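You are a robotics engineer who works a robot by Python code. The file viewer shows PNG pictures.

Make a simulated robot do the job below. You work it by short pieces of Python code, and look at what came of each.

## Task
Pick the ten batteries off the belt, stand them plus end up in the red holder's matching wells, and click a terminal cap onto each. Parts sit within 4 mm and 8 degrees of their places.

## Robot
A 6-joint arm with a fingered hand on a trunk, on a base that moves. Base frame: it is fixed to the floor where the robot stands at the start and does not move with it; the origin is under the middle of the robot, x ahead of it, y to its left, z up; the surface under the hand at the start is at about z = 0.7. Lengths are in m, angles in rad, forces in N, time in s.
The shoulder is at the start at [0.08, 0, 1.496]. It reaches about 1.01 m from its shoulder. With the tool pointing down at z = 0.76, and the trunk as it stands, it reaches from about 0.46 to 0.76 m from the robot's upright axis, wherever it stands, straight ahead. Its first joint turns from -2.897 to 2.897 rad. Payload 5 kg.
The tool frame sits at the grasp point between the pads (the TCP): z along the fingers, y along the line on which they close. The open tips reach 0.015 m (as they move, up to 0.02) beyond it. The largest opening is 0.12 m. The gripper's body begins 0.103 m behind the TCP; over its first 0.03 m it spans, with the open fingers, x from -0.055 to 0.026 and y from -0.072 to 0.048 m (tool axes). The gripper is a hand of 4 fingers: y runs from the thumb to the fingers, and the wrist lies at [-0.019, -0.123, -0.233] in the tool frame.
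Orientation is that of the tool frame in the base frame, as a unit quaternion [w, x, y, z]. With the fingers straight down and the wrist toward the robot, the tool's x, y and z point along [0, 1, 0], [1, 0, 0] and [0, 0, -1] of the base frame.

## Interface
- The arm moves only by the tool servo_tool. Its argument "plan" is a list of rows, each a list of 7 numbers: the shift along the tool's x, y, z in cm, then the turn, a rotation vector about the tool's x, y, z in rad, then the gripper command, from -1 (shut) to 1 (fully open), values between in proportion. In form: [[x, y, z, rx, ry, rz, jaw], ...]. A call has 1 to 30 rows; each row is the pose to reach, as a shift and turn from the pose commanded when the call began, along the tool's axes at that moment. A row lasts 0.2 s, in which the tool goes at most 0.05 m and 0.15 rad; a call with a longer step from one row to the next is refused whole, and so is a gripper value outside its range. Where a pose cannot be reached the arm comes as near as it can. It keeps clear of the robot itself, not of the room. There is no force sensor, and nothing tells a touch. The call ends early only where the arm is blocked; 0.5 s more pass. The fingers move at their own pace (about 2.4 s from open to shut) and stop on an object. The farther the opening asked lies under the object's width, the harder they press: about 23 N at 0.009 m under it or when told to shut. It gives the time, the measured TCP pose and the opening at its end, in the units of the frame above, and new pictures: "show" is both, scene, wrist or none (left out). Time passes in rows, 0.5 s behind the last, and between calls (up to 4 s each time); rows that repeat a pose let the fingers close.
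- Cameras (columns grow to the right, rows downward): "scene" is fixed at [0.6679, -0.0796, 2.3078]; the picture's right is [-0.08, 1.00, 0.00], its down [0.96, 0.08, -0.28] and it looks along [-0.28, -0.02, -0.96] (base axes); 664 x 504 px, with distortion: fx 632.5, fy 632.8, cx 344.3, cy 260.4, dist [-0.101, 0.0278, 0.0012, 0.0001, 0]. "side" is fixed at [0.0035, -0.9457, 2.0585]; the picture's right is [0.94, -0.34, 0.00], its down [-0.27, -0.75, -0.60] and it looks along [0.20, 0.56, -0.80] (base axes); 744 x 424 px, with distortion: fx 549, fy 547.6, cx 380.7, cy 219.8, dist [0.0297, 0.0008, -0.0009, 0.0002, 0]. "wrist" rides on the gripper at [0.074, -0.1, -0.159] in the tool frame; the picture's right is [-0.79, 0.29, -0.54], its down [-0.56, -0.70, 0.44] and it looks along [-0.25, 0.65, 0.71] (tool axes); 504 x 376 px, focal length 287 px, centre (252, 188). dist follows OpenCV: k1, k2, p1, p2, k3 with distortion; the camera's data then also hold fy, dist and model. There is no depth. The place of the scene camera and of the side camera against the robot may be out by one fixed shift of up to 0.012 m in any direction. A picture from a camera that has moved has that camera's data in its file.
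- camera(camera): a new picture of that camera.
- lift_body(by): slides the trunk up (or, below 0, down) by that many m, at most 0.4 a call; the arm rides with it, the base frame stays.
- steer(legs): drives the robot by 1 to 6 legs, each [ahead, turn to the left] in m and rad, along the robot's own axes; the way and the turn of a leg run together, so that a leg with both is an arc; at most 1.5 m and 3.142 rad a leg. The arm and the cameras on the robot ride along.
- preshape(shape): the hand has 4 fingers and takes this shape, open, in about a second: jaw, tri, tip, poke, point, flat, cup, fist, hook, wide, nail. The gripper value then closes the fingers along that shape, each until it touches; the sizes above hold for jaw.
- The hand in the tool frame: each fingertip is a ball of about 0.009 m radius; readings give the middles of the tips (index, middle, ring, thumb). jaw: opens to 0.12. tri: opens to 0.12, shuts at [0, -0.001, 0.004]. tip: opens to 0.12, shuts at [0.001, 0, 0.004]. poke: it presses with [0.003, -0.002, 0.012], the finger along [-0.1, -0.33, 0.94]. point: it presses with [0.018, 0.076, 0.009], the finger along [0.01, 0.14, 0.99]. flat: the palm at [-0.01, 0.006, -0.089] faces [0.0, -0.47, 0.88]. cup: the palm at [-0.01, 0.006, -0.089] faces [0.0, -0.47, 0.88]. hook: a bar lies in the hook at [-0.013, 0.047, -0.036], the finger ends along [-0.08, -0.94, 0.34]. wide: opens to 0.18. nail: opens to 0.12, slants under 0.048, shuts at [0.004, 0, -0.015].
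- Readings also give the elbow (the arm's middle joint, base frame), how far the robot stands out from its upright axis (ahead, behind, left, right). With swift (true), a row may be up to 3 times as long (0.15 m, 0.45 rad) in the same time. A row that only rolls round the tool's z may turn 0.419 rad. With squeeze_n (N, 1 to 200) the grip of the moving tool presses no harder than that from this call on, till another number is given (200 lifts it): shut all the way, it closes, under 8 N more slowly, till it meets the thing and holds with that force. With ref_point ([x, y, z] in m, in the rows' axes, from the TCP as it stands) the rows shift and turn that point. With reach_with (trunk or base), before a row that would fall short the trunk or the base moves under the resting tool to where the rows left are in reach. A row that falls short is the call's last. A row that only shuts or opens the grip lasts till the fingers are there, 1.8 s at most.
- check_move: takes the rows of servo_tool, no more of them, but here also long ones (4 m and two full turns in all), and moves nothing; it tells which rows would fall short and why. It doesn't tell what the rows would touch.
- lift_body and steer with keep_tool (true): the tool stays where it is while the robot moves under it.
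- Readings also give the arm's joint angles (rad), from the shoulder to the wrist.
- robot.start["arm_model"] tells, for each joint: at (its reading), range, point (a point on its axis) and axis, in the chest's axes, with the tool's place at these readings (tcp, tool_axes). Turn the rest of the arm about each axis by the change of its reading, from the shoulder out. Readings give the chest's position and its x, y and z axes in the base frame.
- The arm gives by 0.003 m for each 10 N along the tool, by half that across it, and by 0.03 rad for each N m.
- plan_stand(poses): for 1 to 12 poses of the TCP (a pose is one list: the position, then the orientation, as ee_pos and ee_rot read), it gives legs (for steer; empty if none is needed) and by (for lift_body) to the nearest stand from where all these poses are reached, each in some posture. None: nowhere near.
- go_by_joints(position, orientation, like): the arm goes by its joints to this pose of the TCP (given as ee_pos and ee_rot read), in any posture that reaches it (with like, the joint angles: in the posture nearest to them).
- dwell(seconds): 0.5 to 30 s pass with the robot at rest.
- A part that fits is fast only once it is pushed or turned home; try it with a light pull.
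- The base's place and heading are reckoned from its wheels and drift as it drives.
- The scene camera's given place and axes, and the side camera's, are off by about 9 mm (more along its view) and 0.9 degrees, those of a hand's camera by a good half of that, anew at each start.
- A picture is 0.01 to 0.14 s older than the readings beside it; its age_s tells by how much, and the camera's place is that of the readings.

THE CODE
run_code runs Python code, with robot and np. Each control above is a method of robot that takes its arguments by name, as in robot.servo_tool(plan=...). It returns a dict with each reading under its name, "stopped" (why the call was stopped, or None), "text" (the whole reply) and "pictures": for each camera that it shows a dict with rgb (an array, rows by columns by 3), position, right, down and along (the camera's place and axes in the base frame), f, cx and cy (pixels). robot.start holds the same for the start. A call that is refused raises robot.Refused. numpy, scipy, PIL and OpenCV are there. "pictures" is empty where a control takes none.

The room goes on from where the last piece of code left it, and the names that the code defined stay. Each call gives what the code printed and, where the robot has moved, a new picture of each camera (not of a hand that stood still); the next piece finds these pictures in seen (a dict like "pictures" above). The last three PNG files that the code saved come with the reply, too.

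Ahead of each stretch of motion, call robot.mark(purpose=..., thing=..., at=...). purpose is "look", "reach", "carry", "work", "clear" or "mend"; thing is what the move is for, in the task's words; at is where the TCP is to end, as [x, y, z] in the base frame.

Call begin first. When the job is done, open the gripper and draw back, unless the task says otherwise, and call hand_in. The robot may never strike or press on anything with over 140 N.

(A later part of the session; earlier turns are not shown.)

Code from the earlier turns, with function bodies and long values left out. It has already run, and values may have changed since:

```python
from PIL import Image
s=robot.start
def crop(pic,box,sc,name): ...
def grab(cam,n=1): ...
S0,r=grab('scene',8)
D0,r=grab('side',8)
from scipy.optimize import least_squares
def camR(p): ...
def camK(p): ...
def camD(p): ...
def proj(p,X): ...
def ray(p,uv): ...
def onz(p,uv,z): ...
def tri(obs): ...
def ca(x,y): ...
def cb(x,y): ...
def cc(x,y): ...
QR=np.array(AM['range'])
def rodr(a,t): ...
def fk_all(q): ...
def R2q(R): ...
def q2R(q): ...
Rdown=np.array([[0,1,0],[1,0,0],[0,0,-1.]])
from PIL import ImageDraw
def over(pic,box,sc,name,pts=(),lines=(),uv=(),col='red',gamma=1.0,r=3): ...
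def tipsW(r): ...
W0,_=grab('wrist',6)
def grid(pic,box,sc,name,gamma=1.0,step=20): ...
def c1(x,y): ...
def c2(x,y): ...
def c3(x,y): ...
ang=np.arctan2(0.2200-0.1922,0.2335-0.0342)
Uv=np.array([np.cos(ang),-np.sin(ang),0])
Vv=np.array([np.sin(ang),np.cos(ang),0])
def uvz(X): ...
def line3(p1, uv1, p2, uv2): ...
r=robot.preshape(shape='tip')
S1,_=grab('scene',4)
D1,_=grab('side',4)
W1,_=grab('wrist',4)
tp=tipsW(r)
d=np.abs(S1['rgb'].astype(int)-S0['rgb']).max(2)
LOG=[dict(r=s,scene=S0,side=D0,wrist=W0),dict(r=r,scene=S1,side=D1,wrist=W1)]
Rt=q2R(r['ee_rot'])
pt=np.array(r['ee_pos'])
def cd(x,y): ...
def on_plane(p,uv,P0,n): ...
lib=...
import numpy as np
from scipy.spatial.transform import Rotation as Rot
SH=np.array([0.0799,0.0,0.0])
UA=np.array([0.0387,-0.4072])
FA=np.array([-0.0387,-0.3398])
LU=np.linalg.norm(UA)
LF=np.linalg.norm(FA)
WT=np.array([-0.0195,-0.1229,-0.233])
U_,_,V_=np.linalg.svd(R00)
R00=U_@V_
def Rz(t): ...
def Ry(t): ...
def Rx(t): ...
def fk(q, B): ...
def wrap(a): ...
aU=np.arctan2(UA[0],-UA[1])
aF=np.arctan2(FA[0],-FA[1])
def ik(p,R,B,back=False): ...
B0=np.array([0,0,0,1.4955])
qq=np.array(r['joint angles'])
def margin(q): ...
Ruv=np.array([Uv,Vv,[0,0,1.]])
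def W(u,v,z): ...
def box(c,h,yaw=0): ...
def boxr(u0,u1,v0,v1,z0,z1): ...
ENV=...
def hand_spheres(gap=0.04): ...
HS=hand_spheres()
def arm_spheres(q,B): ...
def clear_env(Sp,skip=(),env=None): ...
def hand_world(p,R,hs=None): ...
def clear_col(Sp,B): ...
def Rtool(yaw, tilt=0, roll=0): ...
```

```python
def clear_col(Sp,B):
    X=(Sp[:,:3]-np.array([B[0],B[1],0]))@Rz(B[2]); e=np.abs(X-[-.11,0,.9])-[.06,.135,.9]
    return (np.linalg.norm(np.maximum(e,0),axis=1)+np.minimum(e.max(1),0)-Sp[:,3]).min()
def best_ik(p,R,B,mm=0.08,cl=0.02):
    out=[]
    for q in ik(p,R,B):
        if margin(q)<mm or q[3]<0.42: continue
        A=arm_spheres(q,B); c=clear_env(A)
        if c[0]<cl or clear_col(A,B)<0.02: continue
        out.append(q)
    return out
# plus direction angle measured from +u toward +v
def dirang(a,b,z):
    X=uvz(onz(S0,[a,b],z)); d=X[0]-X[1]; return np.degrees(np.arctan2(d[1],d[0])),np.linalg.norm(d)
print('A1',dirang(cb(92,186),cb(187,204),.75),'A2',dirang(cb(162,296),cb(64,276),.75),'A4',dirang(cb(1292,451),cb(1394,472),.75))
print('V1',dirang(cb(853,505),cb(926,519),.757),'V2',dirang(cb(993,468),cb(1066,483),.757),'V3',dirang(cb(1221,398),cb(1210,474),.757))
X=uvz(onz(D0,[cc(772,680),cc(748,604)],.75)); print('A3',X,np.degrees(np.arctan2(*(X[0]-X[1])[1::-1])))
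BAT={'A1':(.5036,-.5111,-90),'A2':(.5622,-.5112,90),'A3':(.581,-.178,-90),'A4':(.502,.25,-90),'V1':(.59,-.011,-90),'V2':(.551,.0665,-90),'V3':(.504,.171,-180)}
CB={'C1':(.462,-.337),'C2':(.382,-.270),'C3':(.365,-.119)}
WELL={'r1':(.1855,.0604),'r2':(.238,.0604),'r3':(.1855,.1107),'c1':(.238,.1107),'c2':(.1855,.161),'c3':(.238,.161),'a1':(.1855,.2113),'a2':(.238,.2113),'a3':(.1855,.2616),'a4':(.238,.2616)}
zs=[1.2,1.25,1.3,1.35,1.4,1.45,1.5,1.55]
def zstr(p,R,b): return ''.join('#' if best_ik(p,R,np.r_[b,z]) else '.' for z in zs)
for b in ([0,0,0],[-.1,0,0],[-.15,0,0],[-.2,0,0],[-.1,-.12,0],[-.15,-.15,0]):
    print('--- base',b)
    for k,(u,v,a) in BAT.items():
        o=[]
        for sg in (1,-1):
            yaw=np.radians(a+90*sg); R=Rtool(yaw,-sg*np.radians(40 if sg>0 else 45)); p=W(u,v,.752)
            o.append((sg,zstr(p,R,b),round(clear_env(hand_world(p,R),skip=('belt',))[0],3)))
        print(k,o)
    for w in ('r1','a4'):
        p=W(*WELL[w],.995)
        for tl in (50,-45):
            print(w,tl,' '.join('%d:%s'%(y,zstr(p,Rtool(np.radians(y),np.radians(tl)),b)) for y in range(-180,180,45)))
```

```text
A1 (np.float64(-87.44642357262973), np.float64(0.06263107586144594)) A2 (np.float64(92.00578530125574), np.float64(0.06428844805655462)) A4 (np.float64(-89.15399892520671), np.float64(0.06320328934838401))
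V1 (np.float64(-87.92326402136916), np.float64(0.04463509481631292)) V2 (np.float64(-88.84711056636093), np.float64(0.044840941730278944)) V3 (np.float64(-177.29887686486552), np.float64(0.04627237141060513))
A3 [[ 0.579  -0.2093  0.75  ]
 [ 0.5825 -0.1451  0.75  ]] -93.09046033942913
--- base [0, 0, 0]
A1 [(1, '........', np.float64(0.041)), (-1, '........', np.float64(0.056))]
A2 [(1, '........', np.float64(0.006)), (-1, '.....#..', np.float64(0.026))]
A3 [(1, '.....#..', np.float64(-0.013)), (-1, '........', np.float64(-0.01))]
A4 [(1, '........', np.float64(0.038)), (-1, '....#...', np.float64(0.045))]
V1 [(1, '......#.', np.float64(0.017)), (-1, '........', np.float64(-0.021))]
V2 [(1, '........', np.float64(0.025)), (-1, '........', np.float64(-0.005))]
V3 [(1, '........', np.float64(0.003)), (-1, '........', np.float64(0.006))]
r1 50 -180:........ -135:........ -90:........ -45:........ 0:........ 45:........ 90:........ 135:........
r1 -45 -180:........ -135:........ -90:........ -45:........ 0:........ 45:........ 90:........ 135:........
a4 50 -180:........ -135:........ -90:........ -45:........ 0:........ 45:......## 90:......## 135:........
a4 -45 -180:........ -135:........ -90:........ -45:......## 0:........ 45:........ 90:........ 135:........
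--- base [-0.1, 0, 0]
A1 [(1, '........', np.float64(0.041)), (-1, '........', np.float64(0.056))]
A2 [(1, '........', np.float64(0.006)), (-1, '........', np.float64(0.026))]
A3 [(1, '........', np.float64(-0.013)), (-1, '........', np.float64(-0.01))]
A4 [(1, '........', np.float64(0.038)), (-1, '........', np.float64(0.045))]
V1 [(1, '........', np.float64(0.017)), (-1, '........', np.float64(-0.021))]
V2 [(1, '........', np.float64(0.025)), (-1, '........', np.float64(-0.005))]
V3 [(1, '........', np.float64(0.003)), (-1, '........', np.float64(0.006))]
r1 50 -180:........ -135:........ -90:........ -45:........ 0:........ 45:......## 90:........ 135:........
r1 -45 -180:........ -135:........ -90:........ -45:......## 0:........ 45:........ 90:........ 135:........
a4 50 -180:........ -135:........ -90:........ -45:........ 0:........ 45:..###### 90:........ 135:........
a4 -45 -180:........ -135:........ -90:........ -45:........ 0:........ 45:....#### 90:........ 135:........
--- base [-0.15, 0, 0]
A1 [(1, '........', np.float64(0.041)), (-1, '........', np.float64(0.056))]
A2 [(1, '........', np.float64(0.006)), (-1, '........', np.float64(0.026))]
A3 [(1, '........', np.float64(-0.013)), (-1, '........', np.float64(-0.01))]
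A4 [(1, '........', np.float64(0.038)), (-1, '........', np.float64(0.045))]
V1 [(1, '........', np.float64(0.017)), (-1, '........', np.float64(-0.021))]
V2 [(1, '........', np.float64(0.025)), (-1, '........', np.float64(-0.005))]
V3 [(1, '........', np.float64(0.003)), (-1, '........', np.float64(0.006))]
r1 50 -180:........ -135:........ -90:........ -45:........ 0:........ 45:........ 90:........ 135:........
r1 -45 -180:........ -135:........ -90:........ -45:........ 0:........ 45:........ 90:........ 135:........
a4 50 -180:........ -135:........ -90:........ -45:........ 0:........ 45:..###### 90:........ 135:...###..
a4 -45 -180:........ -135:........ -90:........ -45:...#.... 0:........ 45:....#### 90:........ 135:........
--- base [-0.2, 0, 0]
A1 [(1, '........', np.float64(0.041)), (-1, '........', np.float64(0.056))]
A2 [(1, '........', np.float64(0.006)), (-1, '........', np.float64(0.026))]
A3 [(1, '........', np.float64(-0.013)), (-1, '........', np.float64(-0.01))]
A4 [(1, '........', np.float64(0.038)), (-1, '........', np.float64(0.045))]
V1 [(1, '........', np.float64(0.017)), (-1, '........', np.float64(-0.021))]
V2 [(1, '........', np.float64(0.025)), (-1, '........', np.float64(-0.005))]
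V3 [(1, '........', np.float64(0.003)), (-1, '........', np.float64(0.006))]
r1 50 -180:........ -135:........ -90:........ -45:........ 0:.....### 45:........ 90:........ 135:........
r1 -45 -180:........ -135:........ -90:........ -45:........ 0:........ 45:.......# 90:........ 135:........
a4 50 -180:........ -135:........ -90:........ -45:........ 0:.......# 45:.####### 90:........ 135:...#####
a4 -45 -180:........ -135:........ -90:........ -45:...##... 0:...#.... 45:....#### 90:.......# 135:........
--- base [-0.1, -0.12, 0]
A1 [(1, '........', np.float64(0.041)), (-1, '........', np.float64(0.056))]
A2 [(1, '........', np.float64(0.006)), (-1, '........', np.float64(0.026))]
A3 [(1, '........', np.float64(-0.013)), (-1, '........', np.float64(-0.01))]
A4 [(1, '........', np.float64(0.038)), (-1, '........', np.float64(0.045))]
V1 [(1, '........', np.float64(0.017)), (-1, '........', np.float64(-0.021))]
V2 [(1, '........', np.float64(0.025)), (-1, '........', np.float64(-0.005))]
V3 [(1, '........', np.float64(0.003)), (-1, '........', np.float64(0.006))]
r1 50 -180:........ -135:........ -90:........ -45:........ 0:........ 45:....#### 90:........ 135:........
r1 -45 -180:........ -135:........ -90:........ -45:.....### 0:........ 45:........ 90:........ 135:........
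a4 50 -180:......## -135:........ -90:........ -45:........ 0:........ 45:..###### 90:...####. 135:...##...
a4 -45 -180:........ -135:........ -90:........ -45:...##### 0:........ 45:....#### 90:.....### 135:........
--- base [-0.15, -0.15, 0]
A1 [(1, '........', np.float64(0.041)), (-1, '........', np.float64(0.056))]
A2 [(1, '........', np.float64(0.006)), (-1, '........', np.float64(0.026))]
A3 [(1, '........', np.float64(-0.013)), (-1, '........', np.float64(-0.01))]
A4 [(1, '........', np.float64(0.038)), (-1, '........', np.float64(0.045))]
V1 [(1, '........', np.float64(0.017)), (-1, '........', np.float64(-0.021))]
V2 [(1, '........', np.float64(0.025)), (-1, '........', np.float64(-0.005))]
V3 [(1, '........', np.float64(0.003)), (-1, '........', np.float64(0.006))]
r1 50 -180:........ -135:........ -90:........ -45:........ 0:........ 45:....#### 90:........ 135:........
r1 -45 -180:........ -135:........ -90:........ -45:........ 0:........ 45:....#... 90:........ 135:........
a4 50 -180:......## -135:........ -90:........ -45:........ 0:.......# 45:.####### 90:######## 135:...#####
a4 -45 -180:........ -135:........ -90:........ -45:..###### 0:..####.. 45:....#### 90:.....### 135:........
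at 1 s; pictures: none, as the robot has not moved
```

```python
def quality(q,B):
    A=arm_spheres(q,B); c=clear_env(A)
    return min(c[0],clear_col(A,B)),margin(q),c[1]
def scan(p,R,b,back=False,zr=np.arange(1.1,1.561,.02),mm=.06,cl=.012):
    ok=[];best=None
    for z in zr:
        B=np.r_[b,z]; sols=ik(p,R,B,back=True); sols=sols[2:] if back else sols[:2]
        for q in sols:
            if margin(q)<mm or q[3]<.40: continue
            c,m,k=quality(q,B)
            if best is None or c>best[0]: best=(round(c,3),round(z,2),k)
            if c>cl: ok.append(z)
    return ((round(min(ok),2),round(max(ok),2)) if ok else None),best
np.set_printoptions(legacy='1.25')
for b in ([0.1,0,0],[0,0,0],[-.1,0,0]):
    print('--- base',b)
    for k,(u,v,a) in BAT.items():
        for sg in (1,-1):
            o=[]
            for t in (0,20,35,45):
                yaw=np.radians(a+90*sg); R=Rtool(yaw,-sg*np.radians(t)); p=W(u,v,.752)
                o.append((t,)+scan(p,R,b))
            print(k,sg,o)
```

```text
--- base [0.1, 0, 0]
A1 1 [(0, (1.38, 1.44), (0.024, 1.44, 'ledge')), (20, (1.3, 1.3), (0.018, 1.3, 'ledge')), (35, None, (-0.042, 1.14, 'ledge')), (45, None, None)]
A1 -1 [(0, (1.26, 1.28), (0.104, 1.28, 'ledge')), (20, None, None), (35, None, None), (45, None, None)]
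A2 1 [(0, None, None), (20, (1.22, 1.28), (0.104, 1.28, 'ledge')), (35, (1.2, 1.32), (0.075, 1.32, 'tub')), (45, (1.22, 1.32), (0.047, 1.32, 'tub'))]
A2 -1 [(0, (1.34, 1.4), (0.07, 1.4, 'ledge')), (20, (1.42, 1.48), (0.076, 1.48, 'ledge')), (35, (1.44, 1.5), (0.062, 1.5, 'ledge')), (45, (1.46, 1.5), (0.048, 1.5, 'ledge'))]
A3 1 [(0, (1.46, 1.56), (0.068, 1.56, 'ledge')), (20, (1.46, 1.56), (0.076, 1.56, 'ledge')), (35, (1.46, 1.52), (0.066, 1.52, 'ledge')), (45, (1.44, 1.48), (0.053, 1.48, 'ledge'))]
A3 -1 [(0, (1.44, 1.48), (0.113, 1.48, 'tomato')), (20, None, None), (35, None, None), (45, None, None)]
A4 1 [(0, (1.56, 1.56), (0.02, 1.56, 'holder')), (20, None, (0.005, 1.56, 'holder')), (35, None, (-0.015, 1.56, 'holder')), (45, None, (-0.029, 1.56, 'holder'))]
A4 -1 [(0, (1.46, 1.52), (0.132, 1.52, 'milk')), (20, (1.46, 1.54), (0.128, 1.54, 'holder')), (35, (1.44, 1.54), (0.131, 1.54, 'belt')), (45, (1.44, 1.52), (0.128, 1.52, 'belt'))]
V1 1 [(0, (1.5, 1.56), (0.046, 1.56, 'holder')), (20, (1.5, 1.56), (0.055, 1.56, 'ledge')), (35, (1.5, 1.56), (0.055, 1.56, 'ledge')), (45, (1.5, 1.54), (0.035, 1.54, 'lemon'))]
V1 -1 [(0, None, None), (20, (1.46, 1.48), (0.107, 1.48, 'tomato')), (35, None, None), (45, None, None)]
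V2 1 [(0, (1.56, 1.56), (0.017, 1.56, 'holder')), (20, (1.54, 1.56), (0.028, 1.56, 'holder')), (35, (1.56, 1.56), (0.02, 1.56, 'ledge')), (45, (1.56, 1.56), (0.015, 1.56, 'ledge'))]
V2 -1 [(0, None, None), (20, None, None), (35, (1.48, 1.5), (0.084, 1.5, 'tomato')), (45, None, None)]
V3 1 [(0, (1.5, 1.56), (0.079, 1.56, 'holder')), (20, (1.54, 1.56), (0.032, 1.56, 'holder')), (35, None, (-0.011, 1.56, 'ledge')), (45, None, (-0.039, 1.56, 'ledge'))]
V3 -1 [(0, (1.5, 1.56), (0.064, 1.56, 'holder')), (20, (1.54, 1.56), (0.03, 1.56, 'holder')), (35, None, (-0.002, 1.56, 'holder')), (45, None, (-0.033, 1.56, 'holder'))]
--- base [0, 0, 0]
A1 1 [(0, (1.38, 1.4), (0.025, 1.38, 'tray')), (20, None, (-0.014, 1.24, 'tray')), (35, None, None), (45, None, None)]
A1 -1 [(0, None, None), (20, None, None), (35, None, None), (45, None, None)]
A2 1 [(0, None, None), (20, None, None), (35, (1.16, 1.16), (0.036, 1.16, 'tray')), (45, (1.16, 1.16), (0.017, 1.16, 'tray'))]
A2 -1 [(0, (1.32, 1.34), (0.037, 1.34, 'tray')), (20, (1.4, 1.44), (0.064, 1.44, 'ledge')), (35, (1.44, 1.46), (0.046, 1.46, 'ledge')), (45, (1.46, 1.46), (0.031, 1.46, 'ledge'))]
A3 1 [(0, (1.46, 1.56), (0.072, 1.56, 'ledge')), (20, (1.48, 1.54), (0.079, 1.54, 'ledge')), (35, (1.46, 1.46), (0.031, 1.46, 'ledge')), (45, (1.42, 1.42), (0.014, 1.42, 'ledge'))]
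A3 -1 [(0, None, None), (20, None, None), (35, None, None), (45, None, None)]
A4 1 [(0, (1.56, 1.56), (0.018, 1.56, 'holder')), (20, None, (0.002, 1.56, 'holder')), (35, None, (-0.015, 1.56, 'holder')), (45, None, (-0.026, 1.56, 'holder'))]
A4 -1 [(0, (1.4, 1.42), (0.122, 1.42, 'holder')), (20, (1.4, 1.44), (0.106, 1.44, 'holder')), (35, (1.4, 1.44), (0.102, 1.44, 'holder')), (45, (1.4, 1.42), (0.081, 1.42, 'ledge'))]
V1 1 [(0, (1.5, 1.56), (0.056, 1.56, 'holder')), (20, (1.48, 1.56), (0.062, 1.56, 'ledge')), (35, (1.5, 1.54), (0.056, 1.54, 'ledge')), (45, (1.5, 1.5), (0.03, 1.5, 'ledge'))]
V1 -1 [(0, None, None), (20, None, None), (35, None, None), (45, None, None)]
V2 1 [(0, (1.54, 1.56), (0.027, 1.56, 'holder')), (20, (1.52, 1.56), (0.034, 1.56, 'holder')), (35, (1.54, 1.56), (0.026, 1.56, 'ledge')), (45, None, (0.011, 1.54, 'ledge'))]
V2 -1 [(0, None, None), (20, None, None), (35, (1.4, 1.4), (0.083, 1.4, 'tomato')), (45, None, None)]
V3 1 [(0, (1.46, 1.54), (0.094, 1.54, 'holder')), (20, (1.52, 1.56), (0.038, 1.56, 'holder')), (35, None, (-0.011, 1.56, 'ledge')), (45, None, (-0.043, 1.54, 'ledge'))]
V3 -1 [(0, (1.48, 1.56), (0.09, 1.56, 'holder')), (20, (1.54, 1.56), (0.034, 1.56, 'holder')), (35, None, (-0.003, 1.56, 'holder')), (45, None, (-0.035, 1.56, 'holder'))]
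--- base [-0.1, 0, 0]
A1 1 [(0, (1.32, 1.32), (0.018, 1.32, 'tray')), (20, None, (-0.041, 1.12, 'ledge')), (35, None, None), (45, None, None)]
A1 -1 [(0, None, None), (20, None, None), (35, None, None), (45, None, None)]
A2 1 [(0, None, None), (20, None, None), (35, None, None), (45, None, None)]
A2 -1 [(0, None, (0.003, 1.24, 'tray')), (20, (1.34, 1.36), (0.038, 1.36, 'tray')), (35, (1.38, 1.38), (0.012, 1.38, 'tray')), (45, None, (-0.007, 1.38, 'tray'))]
A3 1 [(0, (1.44, 1.52), (0.075, 1.52, 'ledge')), (20, (1.44, 1.46), (0.046, 1.46, 'tray')), (35, (1.4, 1.4), (0.017, 1.4, 'tray')), (45, None, (-0.025, 1.34, 'tray'))]
A3 -1 [(0, None, None), (20, None, None), (35, None, None), (45, None, None)]
A4 1 [(0, (1.54, 1.56), (0.026, 1.56, 'ledge')), (20, None, (0.01, 1.56, 'holder')), (35, None, (-0.011, 1.54, 'holder')), (45, None, (-0.033, 1.52, 'holder'))]
A4 -1 [(0, None, None), (20, (1.3, 1.3), (0.058, 1.3, 'holder')), (35, (1.3, 1.3), (0.04, 1.3, 'holder')), (45, None, None)]
V1 1 [(0, (1.46, 1.54), (0.076, 1.54, 'holder')), (20, (1.46, 1.52), (0.068, 1.52, 'ledge')), (35, (1.46, 1.46), (0.023, 1.46, 'ledge')), (45, None, (-0.007, 1.42, 'ledge'))]
V1 -1 [(0, None, None), (20, None, None), (35, None, None), (45, None, None)]
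V2 1 [(0, (1.52, 1.56), (0.044, 1.56, 'holder')), (20, (1.5, 1.56), (0.051, 1.56, 'ledge')), (35, (1.52, 1.52), (0.025, 1.52, 'ledge')), (45, None, (-0.007, 1.48, 'ledge'))]
V2 -1 [(0, None, None), (20, None, None), (35, None, None), (45, None, None)]
V3 1 [(0, (1.42, 1.44), (0.052, 1.44, 'holder')), (20, (1.5, 1.5), (0.028, 1.5, 'holder')), (35, None, (-0.021, 1.5, 'holder')), (45, None, (-0.051, 1.48, 'holder'))]
V3 -1 [(0, (1.44, 1.48), (0.066, 1.48, 'holder')), (20, (1.5, 1.56), (0.061, 1.56, 'holder')), (35, None, (0.007, 1.56, 'holder')), (45, None, (-0.028, 1.56, 'holder'))]
at 1 s; pictures: none, as the robot has not moved
```

```python
import time
def feas(p,R,b,zr,mm=.06,cl=.015,env=None):
    for z in zr:
        B=np.r_[b,z]
        for q in ik(p,R,B):
            if margin(q)<mm or q[3]<.42: continue
            A=arm_spheres(q,B)
            if clear_env(A,env=env)[0]>cl and clear_col(A,B)>cl: return z,q
    return None
us=np.arange(-.2,.241,.05); vs=np.arange(-.45,.46,.075)
def bfrom(u,v,h=0): X=W(u,v,0); return [X[0]-.08*np.cos(h),X[1]-.08*np.sin(h),h]
ZR=np.arange(1.55,1.15,-.03)
def fmap(cands):
    M=np.zeros((len(us),len(vs)),int)
    for i,u in enumerate(us):
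        for j,v in enumerate(vs):
            b=bfrom(u,v); M[i,j]=sum(feas(p,R,b,ZR) is not None for p,R in cands)
    return M
def show(maps):
    print('       '+'   '.join(k.ljust(len(vs)) for k in maps))
    for i,u in enumerate(us): print('%5.2f  '%u+'   '.join(''.join('.123456789+'[min(x,10)] for x in m[i]) for m in maps.values()))
t=time.time(); print(vs)
mp={}
for y in (90,-90):
    for tl in (45,60,75,-45):
        mp['y%d t%d'%(y,tl)]=fmap([(W(*WELL[w],.995),Rtool(np.radians(y),np.radians(tl))) for w in ('r1','r2','r3')])
show(mp)
mp={}
for tl in (45,60,75,90,-45,0):
    mp['a3 t%d'%tl]=fmap([(W(*WELL['a3'],.995),Rtool(np.radians(y),np.radians(tl))) for y in range(-180,180,30)])
show(mp)
mp={}
for k,(u,v,a) in BAT.items():
    for sg in (1,-1):
        mp['%s %d'%(k,sg)]=fmap([(W(u,v,.752),Rtool(np.radians(a+90*sg),-sg*np.radians(t))) for t in ((15,30,45) if sg>0 else (45,))])
show(dict(list(mp.items())[:8]));show(dict(list(mp.items())[8:]))
print(time.time()-t)
```

```text
[-0.45  -0.375 -0.3   -0.225 -0.15  -0.075  0.     0.075  0.15   0.225  0.3    0.375  0.45 ]
       y90 t45         y90 t60         y90 t75         y90 t-45        y-90 t45        y-90 t60        y-90 t75        y-90 t-45    
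-0.20  3333311333333   3333211233333   3332...123333   33332........   ...........23   ...........12   .............   2333333211133
-0.15  33331.1133211   3332...123332   3331....23333   3333.........   ...........23   ...........13   ............1   2311131....23
-0.10  3332....12...   3331....22111   333.....22211   3333.........   ...........23   ............3   ............2   22..11.....23
-0.05  3331.........   3331...21....   33312.1.1....   3333.........   ...........23   ............3   ............2   1..........23
-0.00  3331...1.....   333222.1.....   3332311......   3333.........   ...........23   ...........13   ............3   .........1233
 0.05  333222.......   333332.......   33331........   33331........   ...........33   ...........23   ............3   .........2223
 0.10  333331.......   33321........   3331.........   33331........   ...........23   ...........23   ...........13   .........1.11
 0.15  33321........   332..........   231..........   3332.........   ...........23   ...........23   ...........33   .............
 0.20  332..........   12...........   11...........   333..........   ...........13   ...........13   ...........23   .............
       a3 t45          a3 t60          a3 t75          a3 t90          a3 t-45         a3 t0        
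-0.20  4667766534345   5566776532435   5566675433334   3344444333232   4567777543335   4688866565566
-0.15  5667765422224   5566675331224   5566663222132   3344432222222   5667663412123   5789766543355
-0.10  566775331.123   5676653221.23   5566643211133   3344432321322   5668753211122   577876632.113
-0.05  57776431...13   5776653221113   6676543221112   3444333343113   667775221.122   57876541....2
-0.00  6777652223222   667654321...2   666743221...1   44433333....1   6777732111123   6896653.....1
 0.05  677663221...1   66774322.....   6665432......   34443321.....   677654311...1   6886652.1.222
 0.10  6777433.....1   6667432......   6665321......   3444321......   57775321.....   688666222..22
 0.15  6676431......   666632.......   56562........   34342........   667753.......   68875522....1
 0.20  66755........   6665321......   5654221......   34321........   6676421......   78865521...12
       A1 1            A1 -1           A2 1            A2 -1           A3 1            A3 -1           A4 1            A4 -1        
-0.20  .............   .............   .............   .............   .............   .............   .............   .............
-0.15  .............   .............   .............   .............   ..11.........   .............   .............   .............
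-0.10  .............   .............   .............   .............   121211.1.....   .............   .............   .............
-0.05  ...1.........   .............   .............   .11..........   21212211.....   .............   ....1.1......   .............
-0.00  ..111........   .............   .............   111.11.......   2332222111...   .............   ....11......1   ....1........
 0.05  ..111........   .............   ..1122.......   111111.......   3332332211...   .............   ....1.......1   ..1111111....
 0.10  .11111.......   .............   1123332......   11111111.....   33333322221..   1............   ..111........   ..111111.....
 0.15  .12111.......   .............   .1333332.....   111111111....   33333332221..   111..........   ..121........   .111111111...
 0.20  .122211......   .............   123333331....   1111111111...   33333333322..   1111.........   122211......1   1111111111...
       V1 1            V1 -1           V2 1            V2 -1           V3 1            V3 -1        
-0.20  .............   .............   .....11......   .............   .............   .............
-0.15  ...11111.....   .............   ..1.1111.....   .............   .............   .............
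-0.10  .1211121.1...   .............   ..1121211....   .............   .........1111   .............
-0.05  12122222111..   .............   1122211211...   .............   ......1111111   .............
-0.00  22222222211..   .............   .222222211111   .............   .....11111111   .............
 0.05  332332332221.   .1...........   2222222221211   .111.........   ....111111111   .............
 0.10  333333332321.   1111.........   2322222232222   111111.......   ....111111.11   .............
 0.15  3333333333221   1111.........   3332222332322   111111.......   ...1111111.11   .............
 0.20  3333333333331   111111.......   33322.1233322   1111111......   ..1111111...1   .............
64.43938112258911
at 1 s; pictures: none, as the robot has not moved
```

```python
th=np.linspace(0,2*np.pi,60)
circ=lambda c,r_,z:np.c_[c[0]+r_*np.cos(th),c[1]+r_*np.sin(th),z+0*th]
over(D0,(180,220,400,424),5,'a.png',lines=[circ((0,0),.338,.0),circ((0,0),.338,.2),[W(.16,v,0) for v in np.linspace(-.8,.5,20)]],gamma=.45)
over(S0,(0,80,500,280),3,'b.png',lines=[circ((0,0),.338,.0),circ((0,0),.338,.2),[W(u,-.62,0) for u in np.linspace(-.4,.3,20)]],gamma=.5)
for z in (0,.2,.4,.6,.7): print(z,uvz(onz(D0,[(337,392),(337,405)],z)))
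```

```text
0 [[ 0.1233 -0.1958  0.    ]
 [ 0.1154 -0.2441  0.    ]]
0.2 [[ 0.1243 -0.2677  0.2   ]
 [ 0.1172 -0.3113  0.2   ]]
0.4 [[ 0.1254 -0.3397  0.4   ]
 [ 0.119  -0.3786  0.4   ]]
0.6 [[ 0.1264 -0.4116  0.6   ]
 [ 0.1209 -0.4458  0.6   ]]
0.7 [[ 0.127  -0.4475  0.7   ]
 [ 0.1218 -0.4794  0.7   ]]
at 1 s; pictures: a.png, b.png
```

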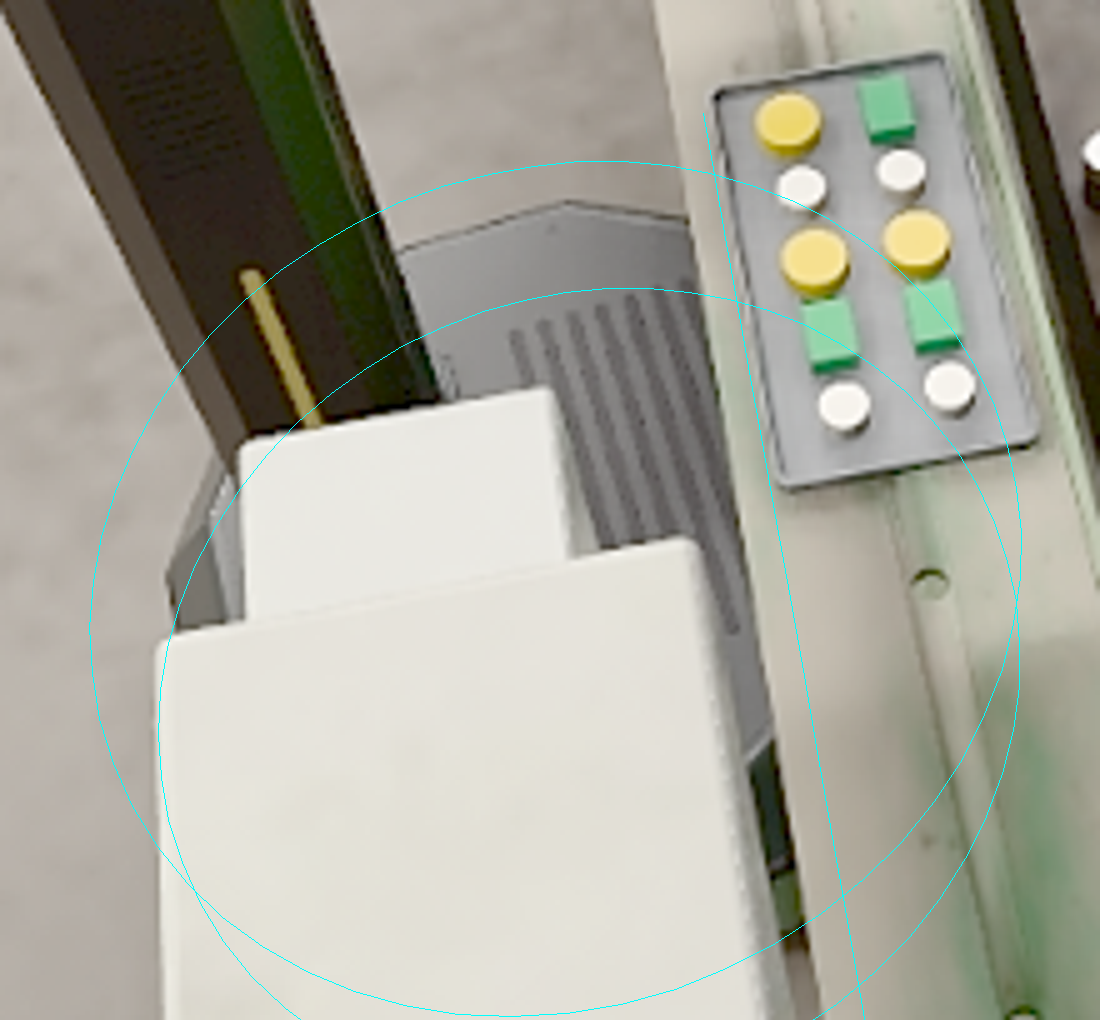

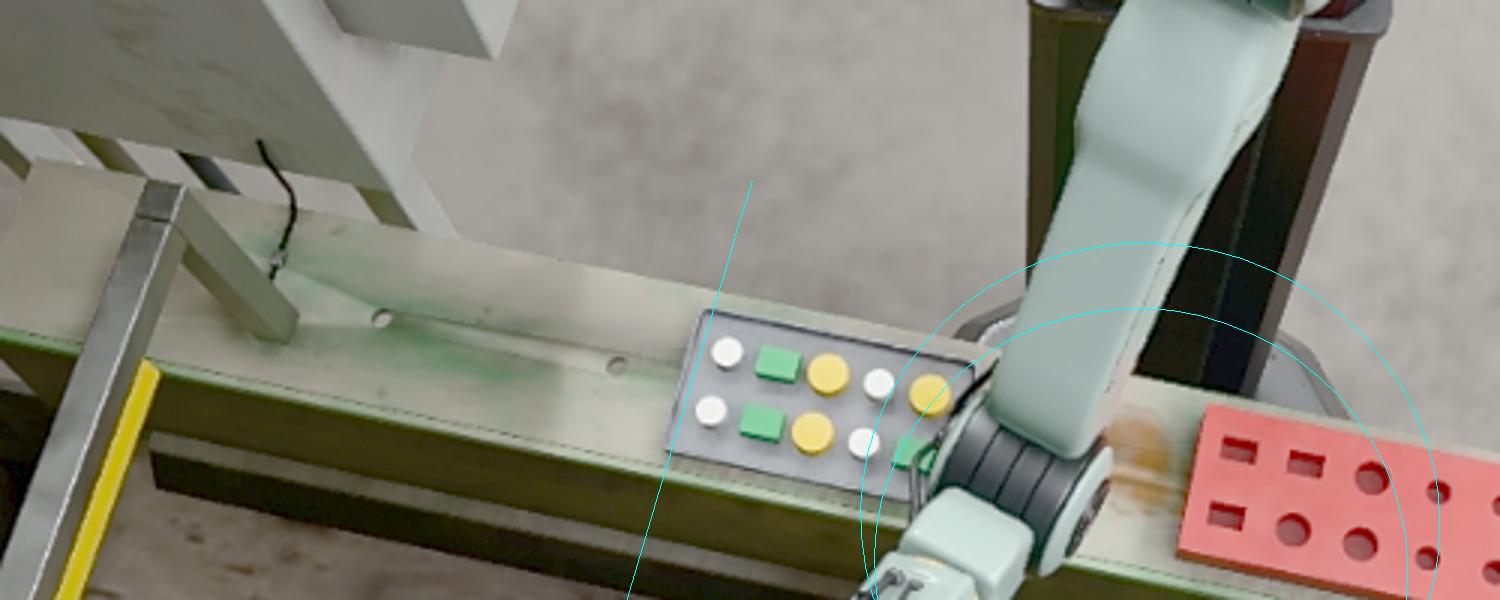

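```python
def score(q,B,env=None):
    A=arm_spheres(q,B); c=min(clear_env(A,env=env)[0],clear_col(A,B)+.01)
    return min(c/.04,margin(q)/.2,(q[3]-.25)/.3,abs(q[5])/.3)
def bestq(p,R,B,env=None):
    b=(-9,None)
    for q in ik(p,R,B):
        if margin(q)<0: continue
        sc=score(q,B,env)
        if sc>b[0]: b=(sc,q)
    return b
GR={'A':.016,'V':.012}
def pickpose(k,sg,t):
    u,v,a=BAT[k]; d=GR[k[0]]; ar=np.radians(a)
    return W(u+d*np.cos(ar),v+d*np.sin(ar),.753),Rtool(np.radians(a+90*sg),-sg*np.radians(t))
for k in BAT:
    print(k,[(sg,t,round(clear_env(hand_world(*pickpose(k,sg,t)),skip=('belt',))[0],3)) for sg,t in ((1,10),(1,20),(1,30),(1,40),(-1,45),(-1,55))])
ZR=np.arange(1.56,1.27,-.02)
def bz(p,R,b):
    L=[(bestq(p,R,np.r_[b,z])[0],z) for z in ZR]; return max(L)
t=time.time()
for u in (.06,.11,.16):
  for v in (-.32,-.26,-.2):
    b=bfrom(u,v,-ang); o=[]
    for k,sg,tt in (('A1',1,15),('A1',1,25),('A2',-1,45),('A2',1,30),('A3',1,25),('A4',-1,45),('A4',1,15),('V1',1,35),('V2',1,30),('V3',1,15)):
        sc,z=bz(*pickpose(k,sg,tt),b); o.append('%s%+d:%.1f@%.2f'%(k,sg*tt,max(sc,-1),z))
    print(u,v,' '.join(o)); o=[]
    for w,tl in (('r1',55),('r2',55),('r3',55),('r1',72),('r2',72),('r3',72)):
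        sc,z=bz(W(*WELL[w],.985),Rtool(np.pi/2,np.radians(tl)),b); o.append('%s/%d:%.1f@%.2f'%(w,tl,max(sc,-1),z))
    print('      ',' '.join(o))
print(time.time()-t)
```

```text
A1 [(1, 10, 0.064), (1, 20, 0.064), (1, 30, 0.052), (1, 40, 0.025), (-1, 45, 0.04), (-1, 55, 0.017)]
A2 [(1, 10, 0.047), (1, 20, 0.029), (1, 30, 0.011), (1, 40, -0.006), (-1, 45, 0.018), (-1, 55, -0.001)]
A3 [(1, 10, -0.011), (1, 20, -0.009), (1, 30, -0.007), (1, 40, -0.014), (-1, 45, -0.006), (-1, 55, -0.015)]
A4 [(1, 10, 0.063), (1, 20, 0.062), (1, 30, 0.052), (1, 40, 0.031), (-1, 45, 0.047), (-1, 55, 0.032)]
V1 [(1, 10, 0.045), (1, 20, 0.04), (1, 30, 0.035), (1, 40, 0.011), (-1, 45, -0.02), (-1, 55, -0.038)]
V2 [(1, 10, 0.027), (1, 20, 0.028), (1, 30, 0.029), (1, 40, 0.029), (-1, 45, -0.007), (-1, 55, -0.009)]
V3 [(1, 10, 0.005), (1, 20, 0.004), (1, 30, 0.003), (1, 40, 0.003), (-1, 45, -0.002), (-1, 55, -0.02)]
0.06 -0.32 A1+15:0.5@1.54 A1+25:0.4@1.54 A2-45:0.8@1.56 A2+30:0.3@1.34 A3+25:1.3@1.56 A4-45:-1.0@1.56 A4+15:0.4@1.44 V1+35:1.0@1.52 V2+30:0.7@1.52 V3+15:-1.0@1.56
       r1/55:1.1@1.46 r2/55:1.2@1.44 r3/55:1.5@1.54 r1/72:1.0@1.46 r2/72:1.0@1.44 r3/72:1.2@1.52
0.06 -0.26 A1+15:0.5@1.52 A1+25:0.4@1.50 A2-45:0.9@1.56 A2+30:0.6@1.34 A3+25:1.3@1.56 A4-45:0.5@1.28 A4+15:0.5@1.50 V1+35:1.2@1.54 V2+30:0.7@1.54 V3+15:0.2@1.32
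       r1/55:1.1@1.46 r2/55:1.1@1.44 r3/55:1.4@1.48 r1/72:0.5@1.44 r2/72:1.2@1.56 r3/72:0.9@1.46
0.06 -0.2 A1+15:0.5@1.48 A1+25:0.4@1.46 A2-45:0.7@1.54 A2+30:0.6@1.32 A3+25:1.4@1.56 A4-45:0.9@1.32 A4+15:0.5@1.54 V1+35:1.1@1.54 V2+30:0.8@1.56 V3+15:0.7@1.40
       r1/55:0.6@1.56 r2/55:0.9@1.56 r3/55:1.0@1.44 r1/72:-0.1@1.56 r2/72:1.2@1.56 r3/72:0.4@1.50
0.11 -0.32 A1+15:0.5@1.54 A1+25:0.4@1.54 A2-45:0.6@1.56 A2+30:0.5@1.40 A3+25:1.1@1.56 A4-45:1.0@1.28 A4+15:0.5@1.46 V1+35:0.8@1.54 V2+30:0.8@1.54 V3+15:0.2@1.28
       r1/55:0.8@1.52 r2/55:1.0@1.46 r3/55:1.0@1.56 r1/72:0.2@1.52 r2/72:1.0@1.56 r3/72:0.5@1.52
0.11 -0.26 A1+15:0.5@1.52 A1+25:0.4@1.52 A2-45:0.7@1.56 A2+30:1.0@1.40 A3+25:1.1@1.56 A4-45:1.0@1.32 A4+15:0.5@1.50 V1+35:1.1@1.56 V2+30:0.6@1.56 V3+15:0.5@1.36
       r1/55:0.3@1.44 r2/55:1.2@1.46 r3/55:0.7@1.46 r1/72:-0.2@1.42 r2/72:0.6@1.44 r3/72:0.2@1.46
0.11 -0.2 A1+15:0.5@1.50 A1+25:0.4@1.48 A2-45:0.8@1.56 A2+30:1.0@1.38 A3+25:1.2@1.56 A4-45:1.3@1.36 A4+15:0.5@1.54 V1+35:1.1@1.56 V2+30:0.7@1.56 V3+15:0.8@1.44
       r1/55:-0.6@1.56 r2/55:0.7@1.56 r3/55:0.2@1.56 r1/72:-1.0@1.42 r2/72:-0.0@1.56 r3/72:-0.4@1.40
0.16 -0.32 A1+15:0.5@1.54 A1+25:0.4@1.54 A2-45:0.5@1.56 A2+30:1.0@1.46 A3+25:1.0@1.56 A4-45:1.2@1.32 A4+15:0.5@1.46 V1+35:0.8@1.54 V2+30:0.7@1.54 V3+15:0.3@1.32
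       r1/55:0.0@1.56 r2/55:0.8@1.52 r3/55:0.4@1.56 r1/72:-0.4@1.42 r2/72:0.3@1.52 r3/72:-0.0@1.44
0.16 -0.26 A1+15:0.5@1.52 A1+25:0.4@1.52 A2-45:0.6@1.56 A2+30:1.0@1.44 A3+25:1.0@1.56 A4-45:1.4@1.38 A4+15:0.5@1.50 V1+35:1.1@1.56 V2+30:0.7@1.56 V3+15:0.8@1.40
       r1/55:-0.4@1.56 r2/55:0.3@1.44 r3/55:0.0@1.56 r1/72:-0.9@1.40 r2/72:-0.2@1.42 r3/72:-0.5@1.42
0.16 -0.2 A1+15:0.5@1.50 A1+25:0.4@1.48 A2-45:0.7@1.56 A2+30:1.1@1.42 A3+25:1.1@1.56 A4-45:1.6@1.40 A4+15:0.5@1.54 V1+35:1.0@1.56 V2+30:0.7@1.56 V3+15:1.0@1.46
       r1/55:-1.0@1.42 r2/55:-0.5@1.56 r3/55:-0.4@1.44 r1/72:-1.0@1.36 r2/72:-1.0@1.42 r3/72:-1.0@1.52
4.475263595581055
at 1 s; pictures: none, as the robot has not moved
```

```python
def detail(p,R,B,env=None):
    sc,q=bestq(p,R,B,env)
    if q is None: return 'none'
    A=arm_spheres(q,B); c=clear_env(A,env=env)
    return 'sc %.2f z %.2f q %s env %.3f %s/%d col %.3f'%(sc,B[3],np.round(q,2),c[0],c[1],c[2],clear_col(A,B))
b=bfrom(.06,-.21,-ang); print(b)
for nm,(p,R) in {'V3':pickpose('V3',1,15),'r1':(W(*WELL['r1'],.985),Rtool(np.pi/2,np.radians(55))),'r2':(W(*WELL['r2'],.985),Rtool(np.pi/2,np.radians(75))),'r3':(W(*WELL['r3'],.985),Rtool(np.pi/2,np.radians(55))),'A1':pickpose('A1',1,25),'A4':pickpose('A4',1,20),'A4-':pickpose('A4',-1,45),'A2':pickpose('A2',-1,45)}.items():
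    sc,z=bz(p,R,b); print(nm,detail(p,R,np.r_[b,z]))
yaws=list(range(-180,180,30))
ZR=np.arange(1.56,1.35,-.04)
def ystr(p,tl,rl,b,hc=False):
    o=''
    for y in yaws:
        R=Rtool(np.radians(y),np.radians(tl),np.radians(rl)); sc=bz(p,R,b)[0]
        if hc and clear_env(hand_world(p,R,hand_spheres(.05)))[0]<0.003: o+='x'
        else: o+='.' if sc<.3 else str(min(9,int(sc*5)))
    return o
print(yaws)
for k,(u,v) in CB.items():
    print(k,[(tl,rl,ystr(W(u,v,.782),tl,rl,b,True)) for tl,rl in ((0,0),(20,0),(-20,0),(0,-15),(0,15))])
for k,(u,v) in list(WELL.items())[1::2]+[('t1',(.188,-.178)),('t2',(.2365,-.178)),('t3',(.188,-.338)),('t4',(.2365,-.338))]:
    print(k,[(tl,ystr(W(u,v,.99 if k[0]!='t' else .95),tl,0,b)) for tl in (0,20,40,-20,65)])
im=over(D0,(190,0,620,190),3,None,gamma=.7); d=ImageDraw.Draw(im)
Sp=np.r_[arm_spheres(qq,B0),hand_world(np.array(r['ee_pos']),q2R(r['ee_rot']),hand_spheres(.116))]
for c,w in zip(Sp,proj(D0,Sp[:,:3])):
    rr=c[3]*549/((c[:3]-D0['position'])@D0['along'])*3; x=(w[0]+3.5-190)*3;y=(w[1]-1.5)*3; d.ellipse([x-rr,y-rr,x+rr,y+rr],outline='red')
im.save('a.png')
```

```text
[-0.04881986873956884, -0.2052233427664876, -0.13859395325698237]
V3 sc 0.37 z 1.40 q [-0.96  0.8   0.    0.36 -0.54 -1.61  2.72] env 0.039 holder/11 col 0.123
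r1 sc 0.65 z 1.56 q [-1.92 -0.55  0.    2.06 -1.08 -1.2   0.27] env 0.051 cbox/7 col 0.016
r2 sc 1.13 z 1.56 q [-1.85 -0.51  0.    1.83 -1.45 -1.15  0.35] env 0.060 cbox/7 col 0.035
r3 sc 1.19 z 1.46 q [-1.84 -0.42  0.    2.29 -0.96 -1.31 -0.1 ] env 0.060 tray/5 col 0.038
A1 sc 0.34 z 1.46 q [ 0.93  0.55  0.    0.58  0.83 -1.18 -1.14] env 0.014 ledge/13 col 0.112
A4 sc 0.40 z 1.54 q [-0.83  0.46  0.    0.5  -0.77 -0.38  1.58] env 0.016 ledge/8 col 0.112
A4- sc 0.86 z 1.30 q [-0.48  0.76  0.    0.62 -2.23  1.74  0.19] env 0.034 ledge/7 col 0.150
A2 sc 0.69 z 1.54 q [ 0.34  0.27  0.    0.69 -1.48 -0.34  0.69] env 0.028 ledge/12 col 0.109
[-180, -150, -120, -90, -60, -30, 0, 30, 60, 90, 120, 150]
C1 [(0, 0, '.x9743xx8961'), (20, 0, '.x6874xxx66.'), (-20, 0, 'xx62.xxxxx.2'), (0, -15, 'xx75.xxxx5..'), (0, 15, '299987xxx992')]
C2 [(0, 0, 'xx64xxxxxx6x'), (20, 0, 'xx573xxxxxxx'), (-20, 0, 'xxxxxxxx573x'), (0, -15, 'xx6.xxxxxx2x'), (0, 15, 'xxxx3xxxx7xx')]
C3 [(0, 0, 'xxx2xxxxxxxx'), (20, 0, 'xxx5xxxxxxxx'), (-20, 0, 'xxxxxxxxxxxx'), (0, -15, 'xxx.xxxxxxxx'), (0, 15, 'xxxxxxxxx6xx')]
r2 [(0, '......51.25.'), (20, '.......52.13'), (40, '.......461.1'), (-20, '.....5...5..'), (65, '........75..')]
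c1 [(0, '......64257.'), (20, '.......65236'), (40, '1......463.2'), (-20, '.....54.481.'), (65, '3......178..')]
c3 [(0, '......666882'), (20, '.......76567'), (40, '4......46525'), (-20, '.....554593.'), (65, '6......268..')]
a2 [(0, '......688993'), (20, '1.....177789'), (40, '6......56657'), (-20, '.....576895.'), (65, '9......35731')]
a4 [(0, '......799995'), (20, '3.....288899'), (40, '8......66769'), (-20, '.....6789972'), (65, '91.....44654')]
t1 [(0, '............'), (20, '........4...'), (40, '............'), (-20, '......7.....'), (65, '............')]
t2 [(0, '............'), (20, '............'), (40, '........5...'), (-20, '............'), (65, '............')]
t3 [(0, '.....772....'), (20, '......77....'), (40, '.......4....'), (-20, '....65......'), (65, '............')]
t4 [(0, '.......1....'), (20, '.......22...'), (40, '.......94...'), (-20, '....25......'), (65, '............')]
at 1 s; pictures: a.png
```

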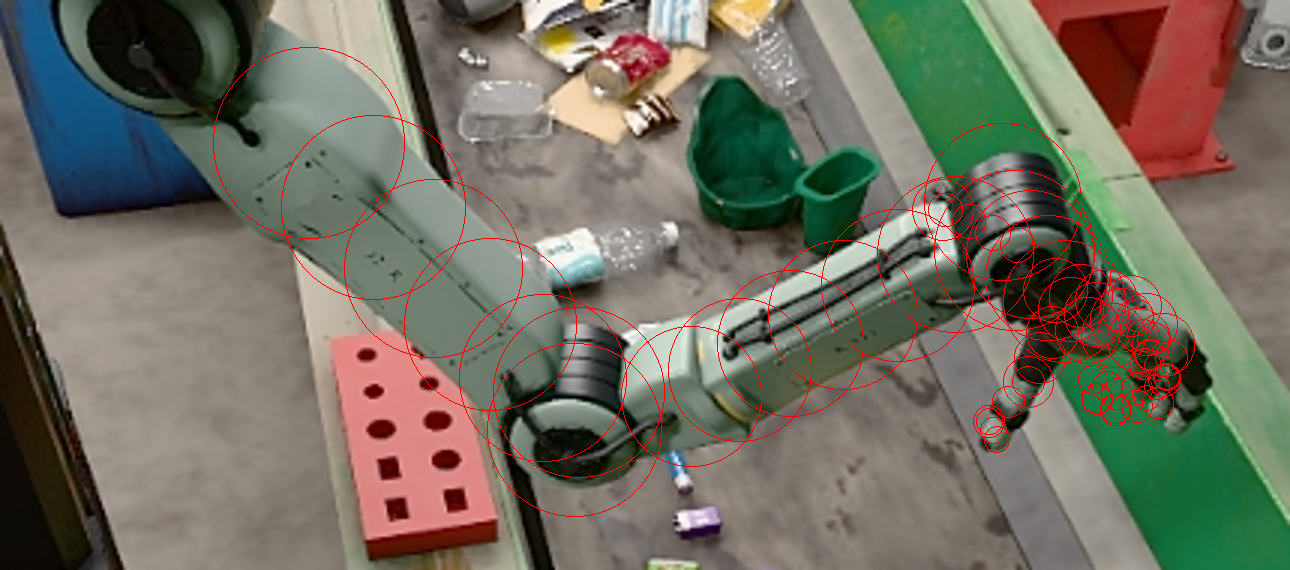

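```python
from scipy.interpolate import CubicSpline
from scipy.ndimage import gaussian_filter1d
from scipy.spatial.transform import Slerp
from scipy.sparse import lil_matrix
def arm_spheres(q,B):
    p,R,sh,el,wr,R1,R2,R5=fk(q,B); L=[]
    for t,rr in zip((.12,.18,.24,.30,.35),(.068,.064,.058,.056,.054)): L.append(np.r_[sh+R1@np.array([.005+max(0,t-.28)*.25,0,-t]),rr])
    for y in (-.022,.022): L.append(np.r_[el+R1[:,1]*y,.06]); L.append(np.r_[wr+R5[:,1]*y,.05])
    e2=el+R2@np.array([-.034,0,-.08])
    for t,rr in zip(np.linspace(0,.85,7),(.054,.052,.05,.048,.046,.045,.045)): L.append(np.r_[e2*(1-t)+wr*t,rr])
    return np.array(L)
def env_arrays(env):
    return np.array([c for c,h,y in env.values()]),np.array([h for c,h,y in env.values()]),np.array([y for c,h,y in env.values()],float)
def sdist(Sp,EA,B):
    C,H,Y=EA; X=Sp[:,:3]@Ruv.T; d=X[:,None,:]-C[None]; c,s_=np.cos(Y),np.sin(Y)
    d=np.stack([d[...,0]*c+d[...,1]*s_,-d[...,0]*s_+d[...,1]*c,d[...,2]],-1)
    e=np.abs(d)-H; dist=(np.linalg.norm(np.maximum(e,0),axis=2)+np.minimum(e.max(2),0)).min(1)
    X=(Sp[:,:3]-np.array([B[0],B[1],0]))@Rz(B[2]); e=np.abs(X-[-.11,0,.9])-[.06,.135,.9]
    dc=np.linalg.norm(np.maximum(e,0),axis=1)+np.minimum(e.max(1),0)+.01
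    return np.minimum(dist,dc)-Sp[:,3]
IDX=[0,1,3,4,5,6]
def allsph(q,B,hs):
    p,R=fk(q,B)[:2]; return np.r_[arm_spheres(q,B),hand_world(p,R,hs)],p,R
def traj_opt(qa,qb,B,hs,n=14,cl=.045,init=None,da=None,db=None,env=None):
    EA=env_arrays(env or ENV); ts=np.linspace(0,1,n+1)
    if init is None: Q=qa[None]*(1-ts[:,None])+qb[None]*ts[:,None]
    else:
        K=np.array([qa]+list(init)+[qb]); Q=np.array([np.interp(ts,np.linspace(0,1,len(K)),K[:,j]) for j in range(7)]).T
    ca_=sdist(allsph(qa,B,hs)[0],EA,B); cb_=sdist(allsph(qb,B,hs)[0],EA,B)
    need=[np.minimum(cl,np.minimum(ca_+t*.2,cb_+(1-t)*.2)) for t in ts]
    mj=min(.15,margin(qa),margin(qb)); m4=min(.5,qa[3],qb[3]); s6=np.sign(qa[5]) if qa[5]*qb[5]>0 else 0; m6=min(.4,abs(qa[5]),abs(qb[5]))
    def res(x):
        Q[1:-1,IDX]=x.reshape(-1,6); out=[]; Pp=[];Rr=[]
        for i in range(n+1):
            Sp,p,R=allsph(Q[i],B,hs); Pp.append(p); Rr.append(R.ravel())
            if 0<i<n:
                d=sdist(Sp,EA,B); q=Q[i]
                out.append(np.r_[12*np.maximum(0,need[i]-d),5*np.maximum(0,mj-np.minimum(q-QR[:,0],QR[:,1]-q))[IDX],3*max(0,m4-q[3]),3*max(0,m6-s6*q[5])*abs(s6)])
        F=np.c_[Q*.6,np.array(Pp)*4,np.array(Rr)*.3]
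        d1=np.diff(F,axis=0); d2=np.diff(F,2,axis=0)*1.5
        res.sh=(len(out[0]),F.shape[1])
        return np.r_[np.ravel(out),d1.ravel(),d2.ravel()]
    x0=Q[1:-1][:,IDX].ravel(); r0=res(x0); a,f=res.sh; Sg=lil_matrix((len(r0),len(x0)),dtype=int)
    for i in range(1,n):
        c=slice((i-1)*6,i*6); Sg[(i-1)*a:i*a,c]=1; o=(n-1)*a
        Sg[o+(i-1)*f:o+(i+1)*f,c]=1; o+=n*f
        Sg[o+max(0,i-2)*f:o+min(n-1,i+1)*f,c]=1
    sol=least_squares(res,x0,jac_sparsity=Sg,max_nfev=40,ftol=1e-4); res(sol.x)
    return CubicSpline(ts,Q,bc_type='natural')(np.linspace(0,1,80)),sol.cost
def iknear(p,R,B,qr):
    S_=ik(p,R,B)
    if not S_: raise ValueError('out of reach')
    S_=[qr+wrap(q-qr) for q in S_]
    return min(S_,key=lambda q:np.abs(q-qr).sum())
def lin(qa,p,R,B,n=20):
    pa,Ra=fk(qa,B)[:2]; sl=Slerp([0,1],Rot.from_matrix([Ra,R])); Q=[qa]
    for t in np.linspace(0,1,n+1)[1:]: Q.append(iknear(pa*(1-t)+p*t,sl(t).as_matrix(),B,Q[-1]))
    return np.array(Q)
def rowcost(Q,B,v=.04,w=.125,j=.17):
    F=[fk(q,B)[:2] for q in Q]; Pp=np.array([f[0] for f in F]); Rr=Rot.from_matrix([f[1] for f in F])
    return np.maximum.reduce([np.linalg.norm(np.diff(Pp,axis=0),axis=1)/v,(Rr[:-1].inv()*Rr[1:]).magnitude()/w,np.abs(np.diff(Q,axis=0)).max(1)/j])+1e-9
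def timed(segs,B,smooth=.8,ease=2.0):
    # segs: list of (Q, speed in m/row). returns joint rows
    Q=[segs[0][0][0]];c=[0]
    for Qs,v in segs: Q+=list(Qs[1:]); c+=list(rowcost(Qs,B,v=v))
    Q=np.array(Q); s_=np.cumsum(c); L=s_[-1]; sd=np.linspace(0,L,max(20,int(L*10))+1)
    Qd=np.array([np.interp(sd,s_,Q[:,j]) for j in range(7)]).T
    if smooth and len(segs)>1:
        m=min(len(Qd)-1,int(smooth*40)); E=np.r_[2*Qd[0]-Qd[m:0:-1],Qd,2*Qd[-1]-Qd[-2:-m-2:-1]]
        Qd=gaussian_filter1d(E,smooth/(sd[1]-sd[0]),axis=0)[m:-m]
    n=max(2,int(np.ceil(L+ease))); e=min(ease,n/2); tt=np.linspace(0,n,n*20+1)
    vel=np.minimum(1,np.minimum(tt,n-tt)/e); pos=np.cumsum(vel); pos=pos/pos[-1]*L
    sr=pos[::20][1:]
    return np.array([np.interp(sr,sd,Qd[:,j]) for j in range(7)]).T
def pathcheck(Q,B,hs,env=None,skip=()):
    w=(9,);wh=(9,)
    for i,q in enumerate(Q):
        p,R=fk(q,B)[:2]; A=arm_spheres(q,B); c=clear_env(A,env=env)
        if c[0]<w[0]: w=(round(c[0],3),c[1],c[2],i)
        c=clear_env(hand_world(p,R,hs),env=env,skip=skip)
        if c[0]<wh[0]: wh=(round(c[0],3),c[1],c[2],i)
    return 'rows %d arm %s hand %s col %.3f jm %.2f q4min %.2f |q6|min %.2f'%(len(Q),w,wh,min(clear_col(allsph(q,B,hs)[0],B) for q in Q),min(margin(q) for q in Q),Q[:,3].min(),np.abs(Q[:,5]).min())
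ST={'r':r,'jaw':1.0}
def pose(r=None):
    r=r or ST['r']; return np.array(r['ee_pos']),q2R(r['ee_rot'])
def baseof(r=None):
    r=r or ST['r']; c=r['chest position']; a=np.array(r['chest axes']); return np.array([c[0],c[1],np.arctan2(a[0][1],a[0][0]),c[2]])
def qnow(): return iknear(*pose(),baseof(),np.array(ST['r']['joint angles']))
def g2j(gap): return float(np.clip(gap/.06-1,-1,1))
def mkrows(PR,jaw,ref=None):
    p0,R0=ref or pose(); jaw=np.broadcast_to(jaw,len(PR))
    return [[float(x) for x in np.r_[100*R0.T@(p-p0),Rot.from_matrix(R0.T@R).as_rotvec(),j]] for (p,R),j in zip(PR,jaw)]
def q2PR(Q,B): return [fk(q,B)[:2] for q in Q]
def snap(tag,n=3):
    e=dict(r=ST['r'],tag=tag,i=len(LOG))
    for c in ('scene','side','wrist'):
        e[c]=grab(c,n)[0]; e[c].pop('stack')
    LOG.append(e); return e
def brief(r):
    return 't %.1f stop %s pos %s gap %.4f q %s chest %s tips %s'%(r['time_s'],r['stopped'],np.array(r['ee_pos']),r['finger_gap'],np.round(r['joint angles'],2),np.array(r['chest position']),np.array(r['fingertips'])[[0,3]].tolist())
def send(rows,**k):
    r=robot.servo_tool(plan=rows,**k); ST['r']=r; ST['jaw']=rows[-1][6]
    print(brief(r))
    if r['stopped'] or 'short' in r['text']: print(r['text'])
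    return r
def run(PR,jaw,**k):
    jaw=np.broadcast_to(jaw,len(PR)); ref=pose()
    for i in range(0,len(PR),30):
        r=send(mkrows(PR[i:i+30],jaw[i:i+30],ref),**k)
        if r['stopped']: return r
        ref=PR[min(len(PR),i+30)-1]
    p,R=pose(); print(' err mm',np.round(1000*(p-PR[-1][0]),1),'deg',np.round(np.degrees(Rot.from_matrix(R@PR[-1][1].T).as_rotvec()),2))
    return r
def chk(PR,jaw):
    print(robot.check_move(plan=mkrows(PR[:30],np.broadcast_to(jaw,len(PR))[:30]))['text'].split('fingertips')[0])
print(r['ee_rot'],r['ee_pos'],r['joint angles'])
B=baseof(); pg,Rg=pickpose('V3',1,17); pg=pg+[.008,.008,0]
for z in (1.495,1.52,1.54,1.556): print(detail(pg,Rg,np.r_[B[:3],z]))
for z in (1.495,1.54):
    Bz=np.r_[B[:3],z]; qh=[q for q in ik(pg+[0,0,.14],Rg,Bz)]; print(qh)
```

```text
[0.0, 0.707, 0.707, 0.0] [0.6849, -0.2041, 1.1293] [0.435, 0.557, 0.0, 1.723, 0.257, -1.676, -0.328]
sc 0.29 z 1.50 q [-0.58  0.23  0.    1.04 -0.65 -1.56  2.5 ] env 0.012 holder/11 col 0.089
sc 0.65 z 1.52 q [-0.58  0.27  0.    0.9  -0.65 -1.48  2.56] env 0.026 holder/12 col 0.093
sc 0.98 z 1.54 q [-0.58  0.31  0.    0.77 -0.66 -1.41  2.61] env 0.039 holder/12 col 0.097
sc 1.26 z 1.56 q [-0.58  0.36  0.    0.63 -0.67 -1.33  2.67] env 0.050 ledge/8 col 0.101
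[array([-0.5809,  0.1562,  0.    ,  1.5612, -0.6978, -1.9073,  2.2158]), array([-0.5809,  0.1562,  0.    ,  1.5612,  2.4438,  1.9073, -0.9258])]
[array([-0.5809,  0.16  ,  0.    ,  1.4245, -0.6732, -1.8043,  2.3035]), array([-0.5809,  0.16  ,  0.    ,  1.4245,  2.4684,  1.8043, -0.8381])]
at 1 s; pictures: none, as the robot has not moved
```

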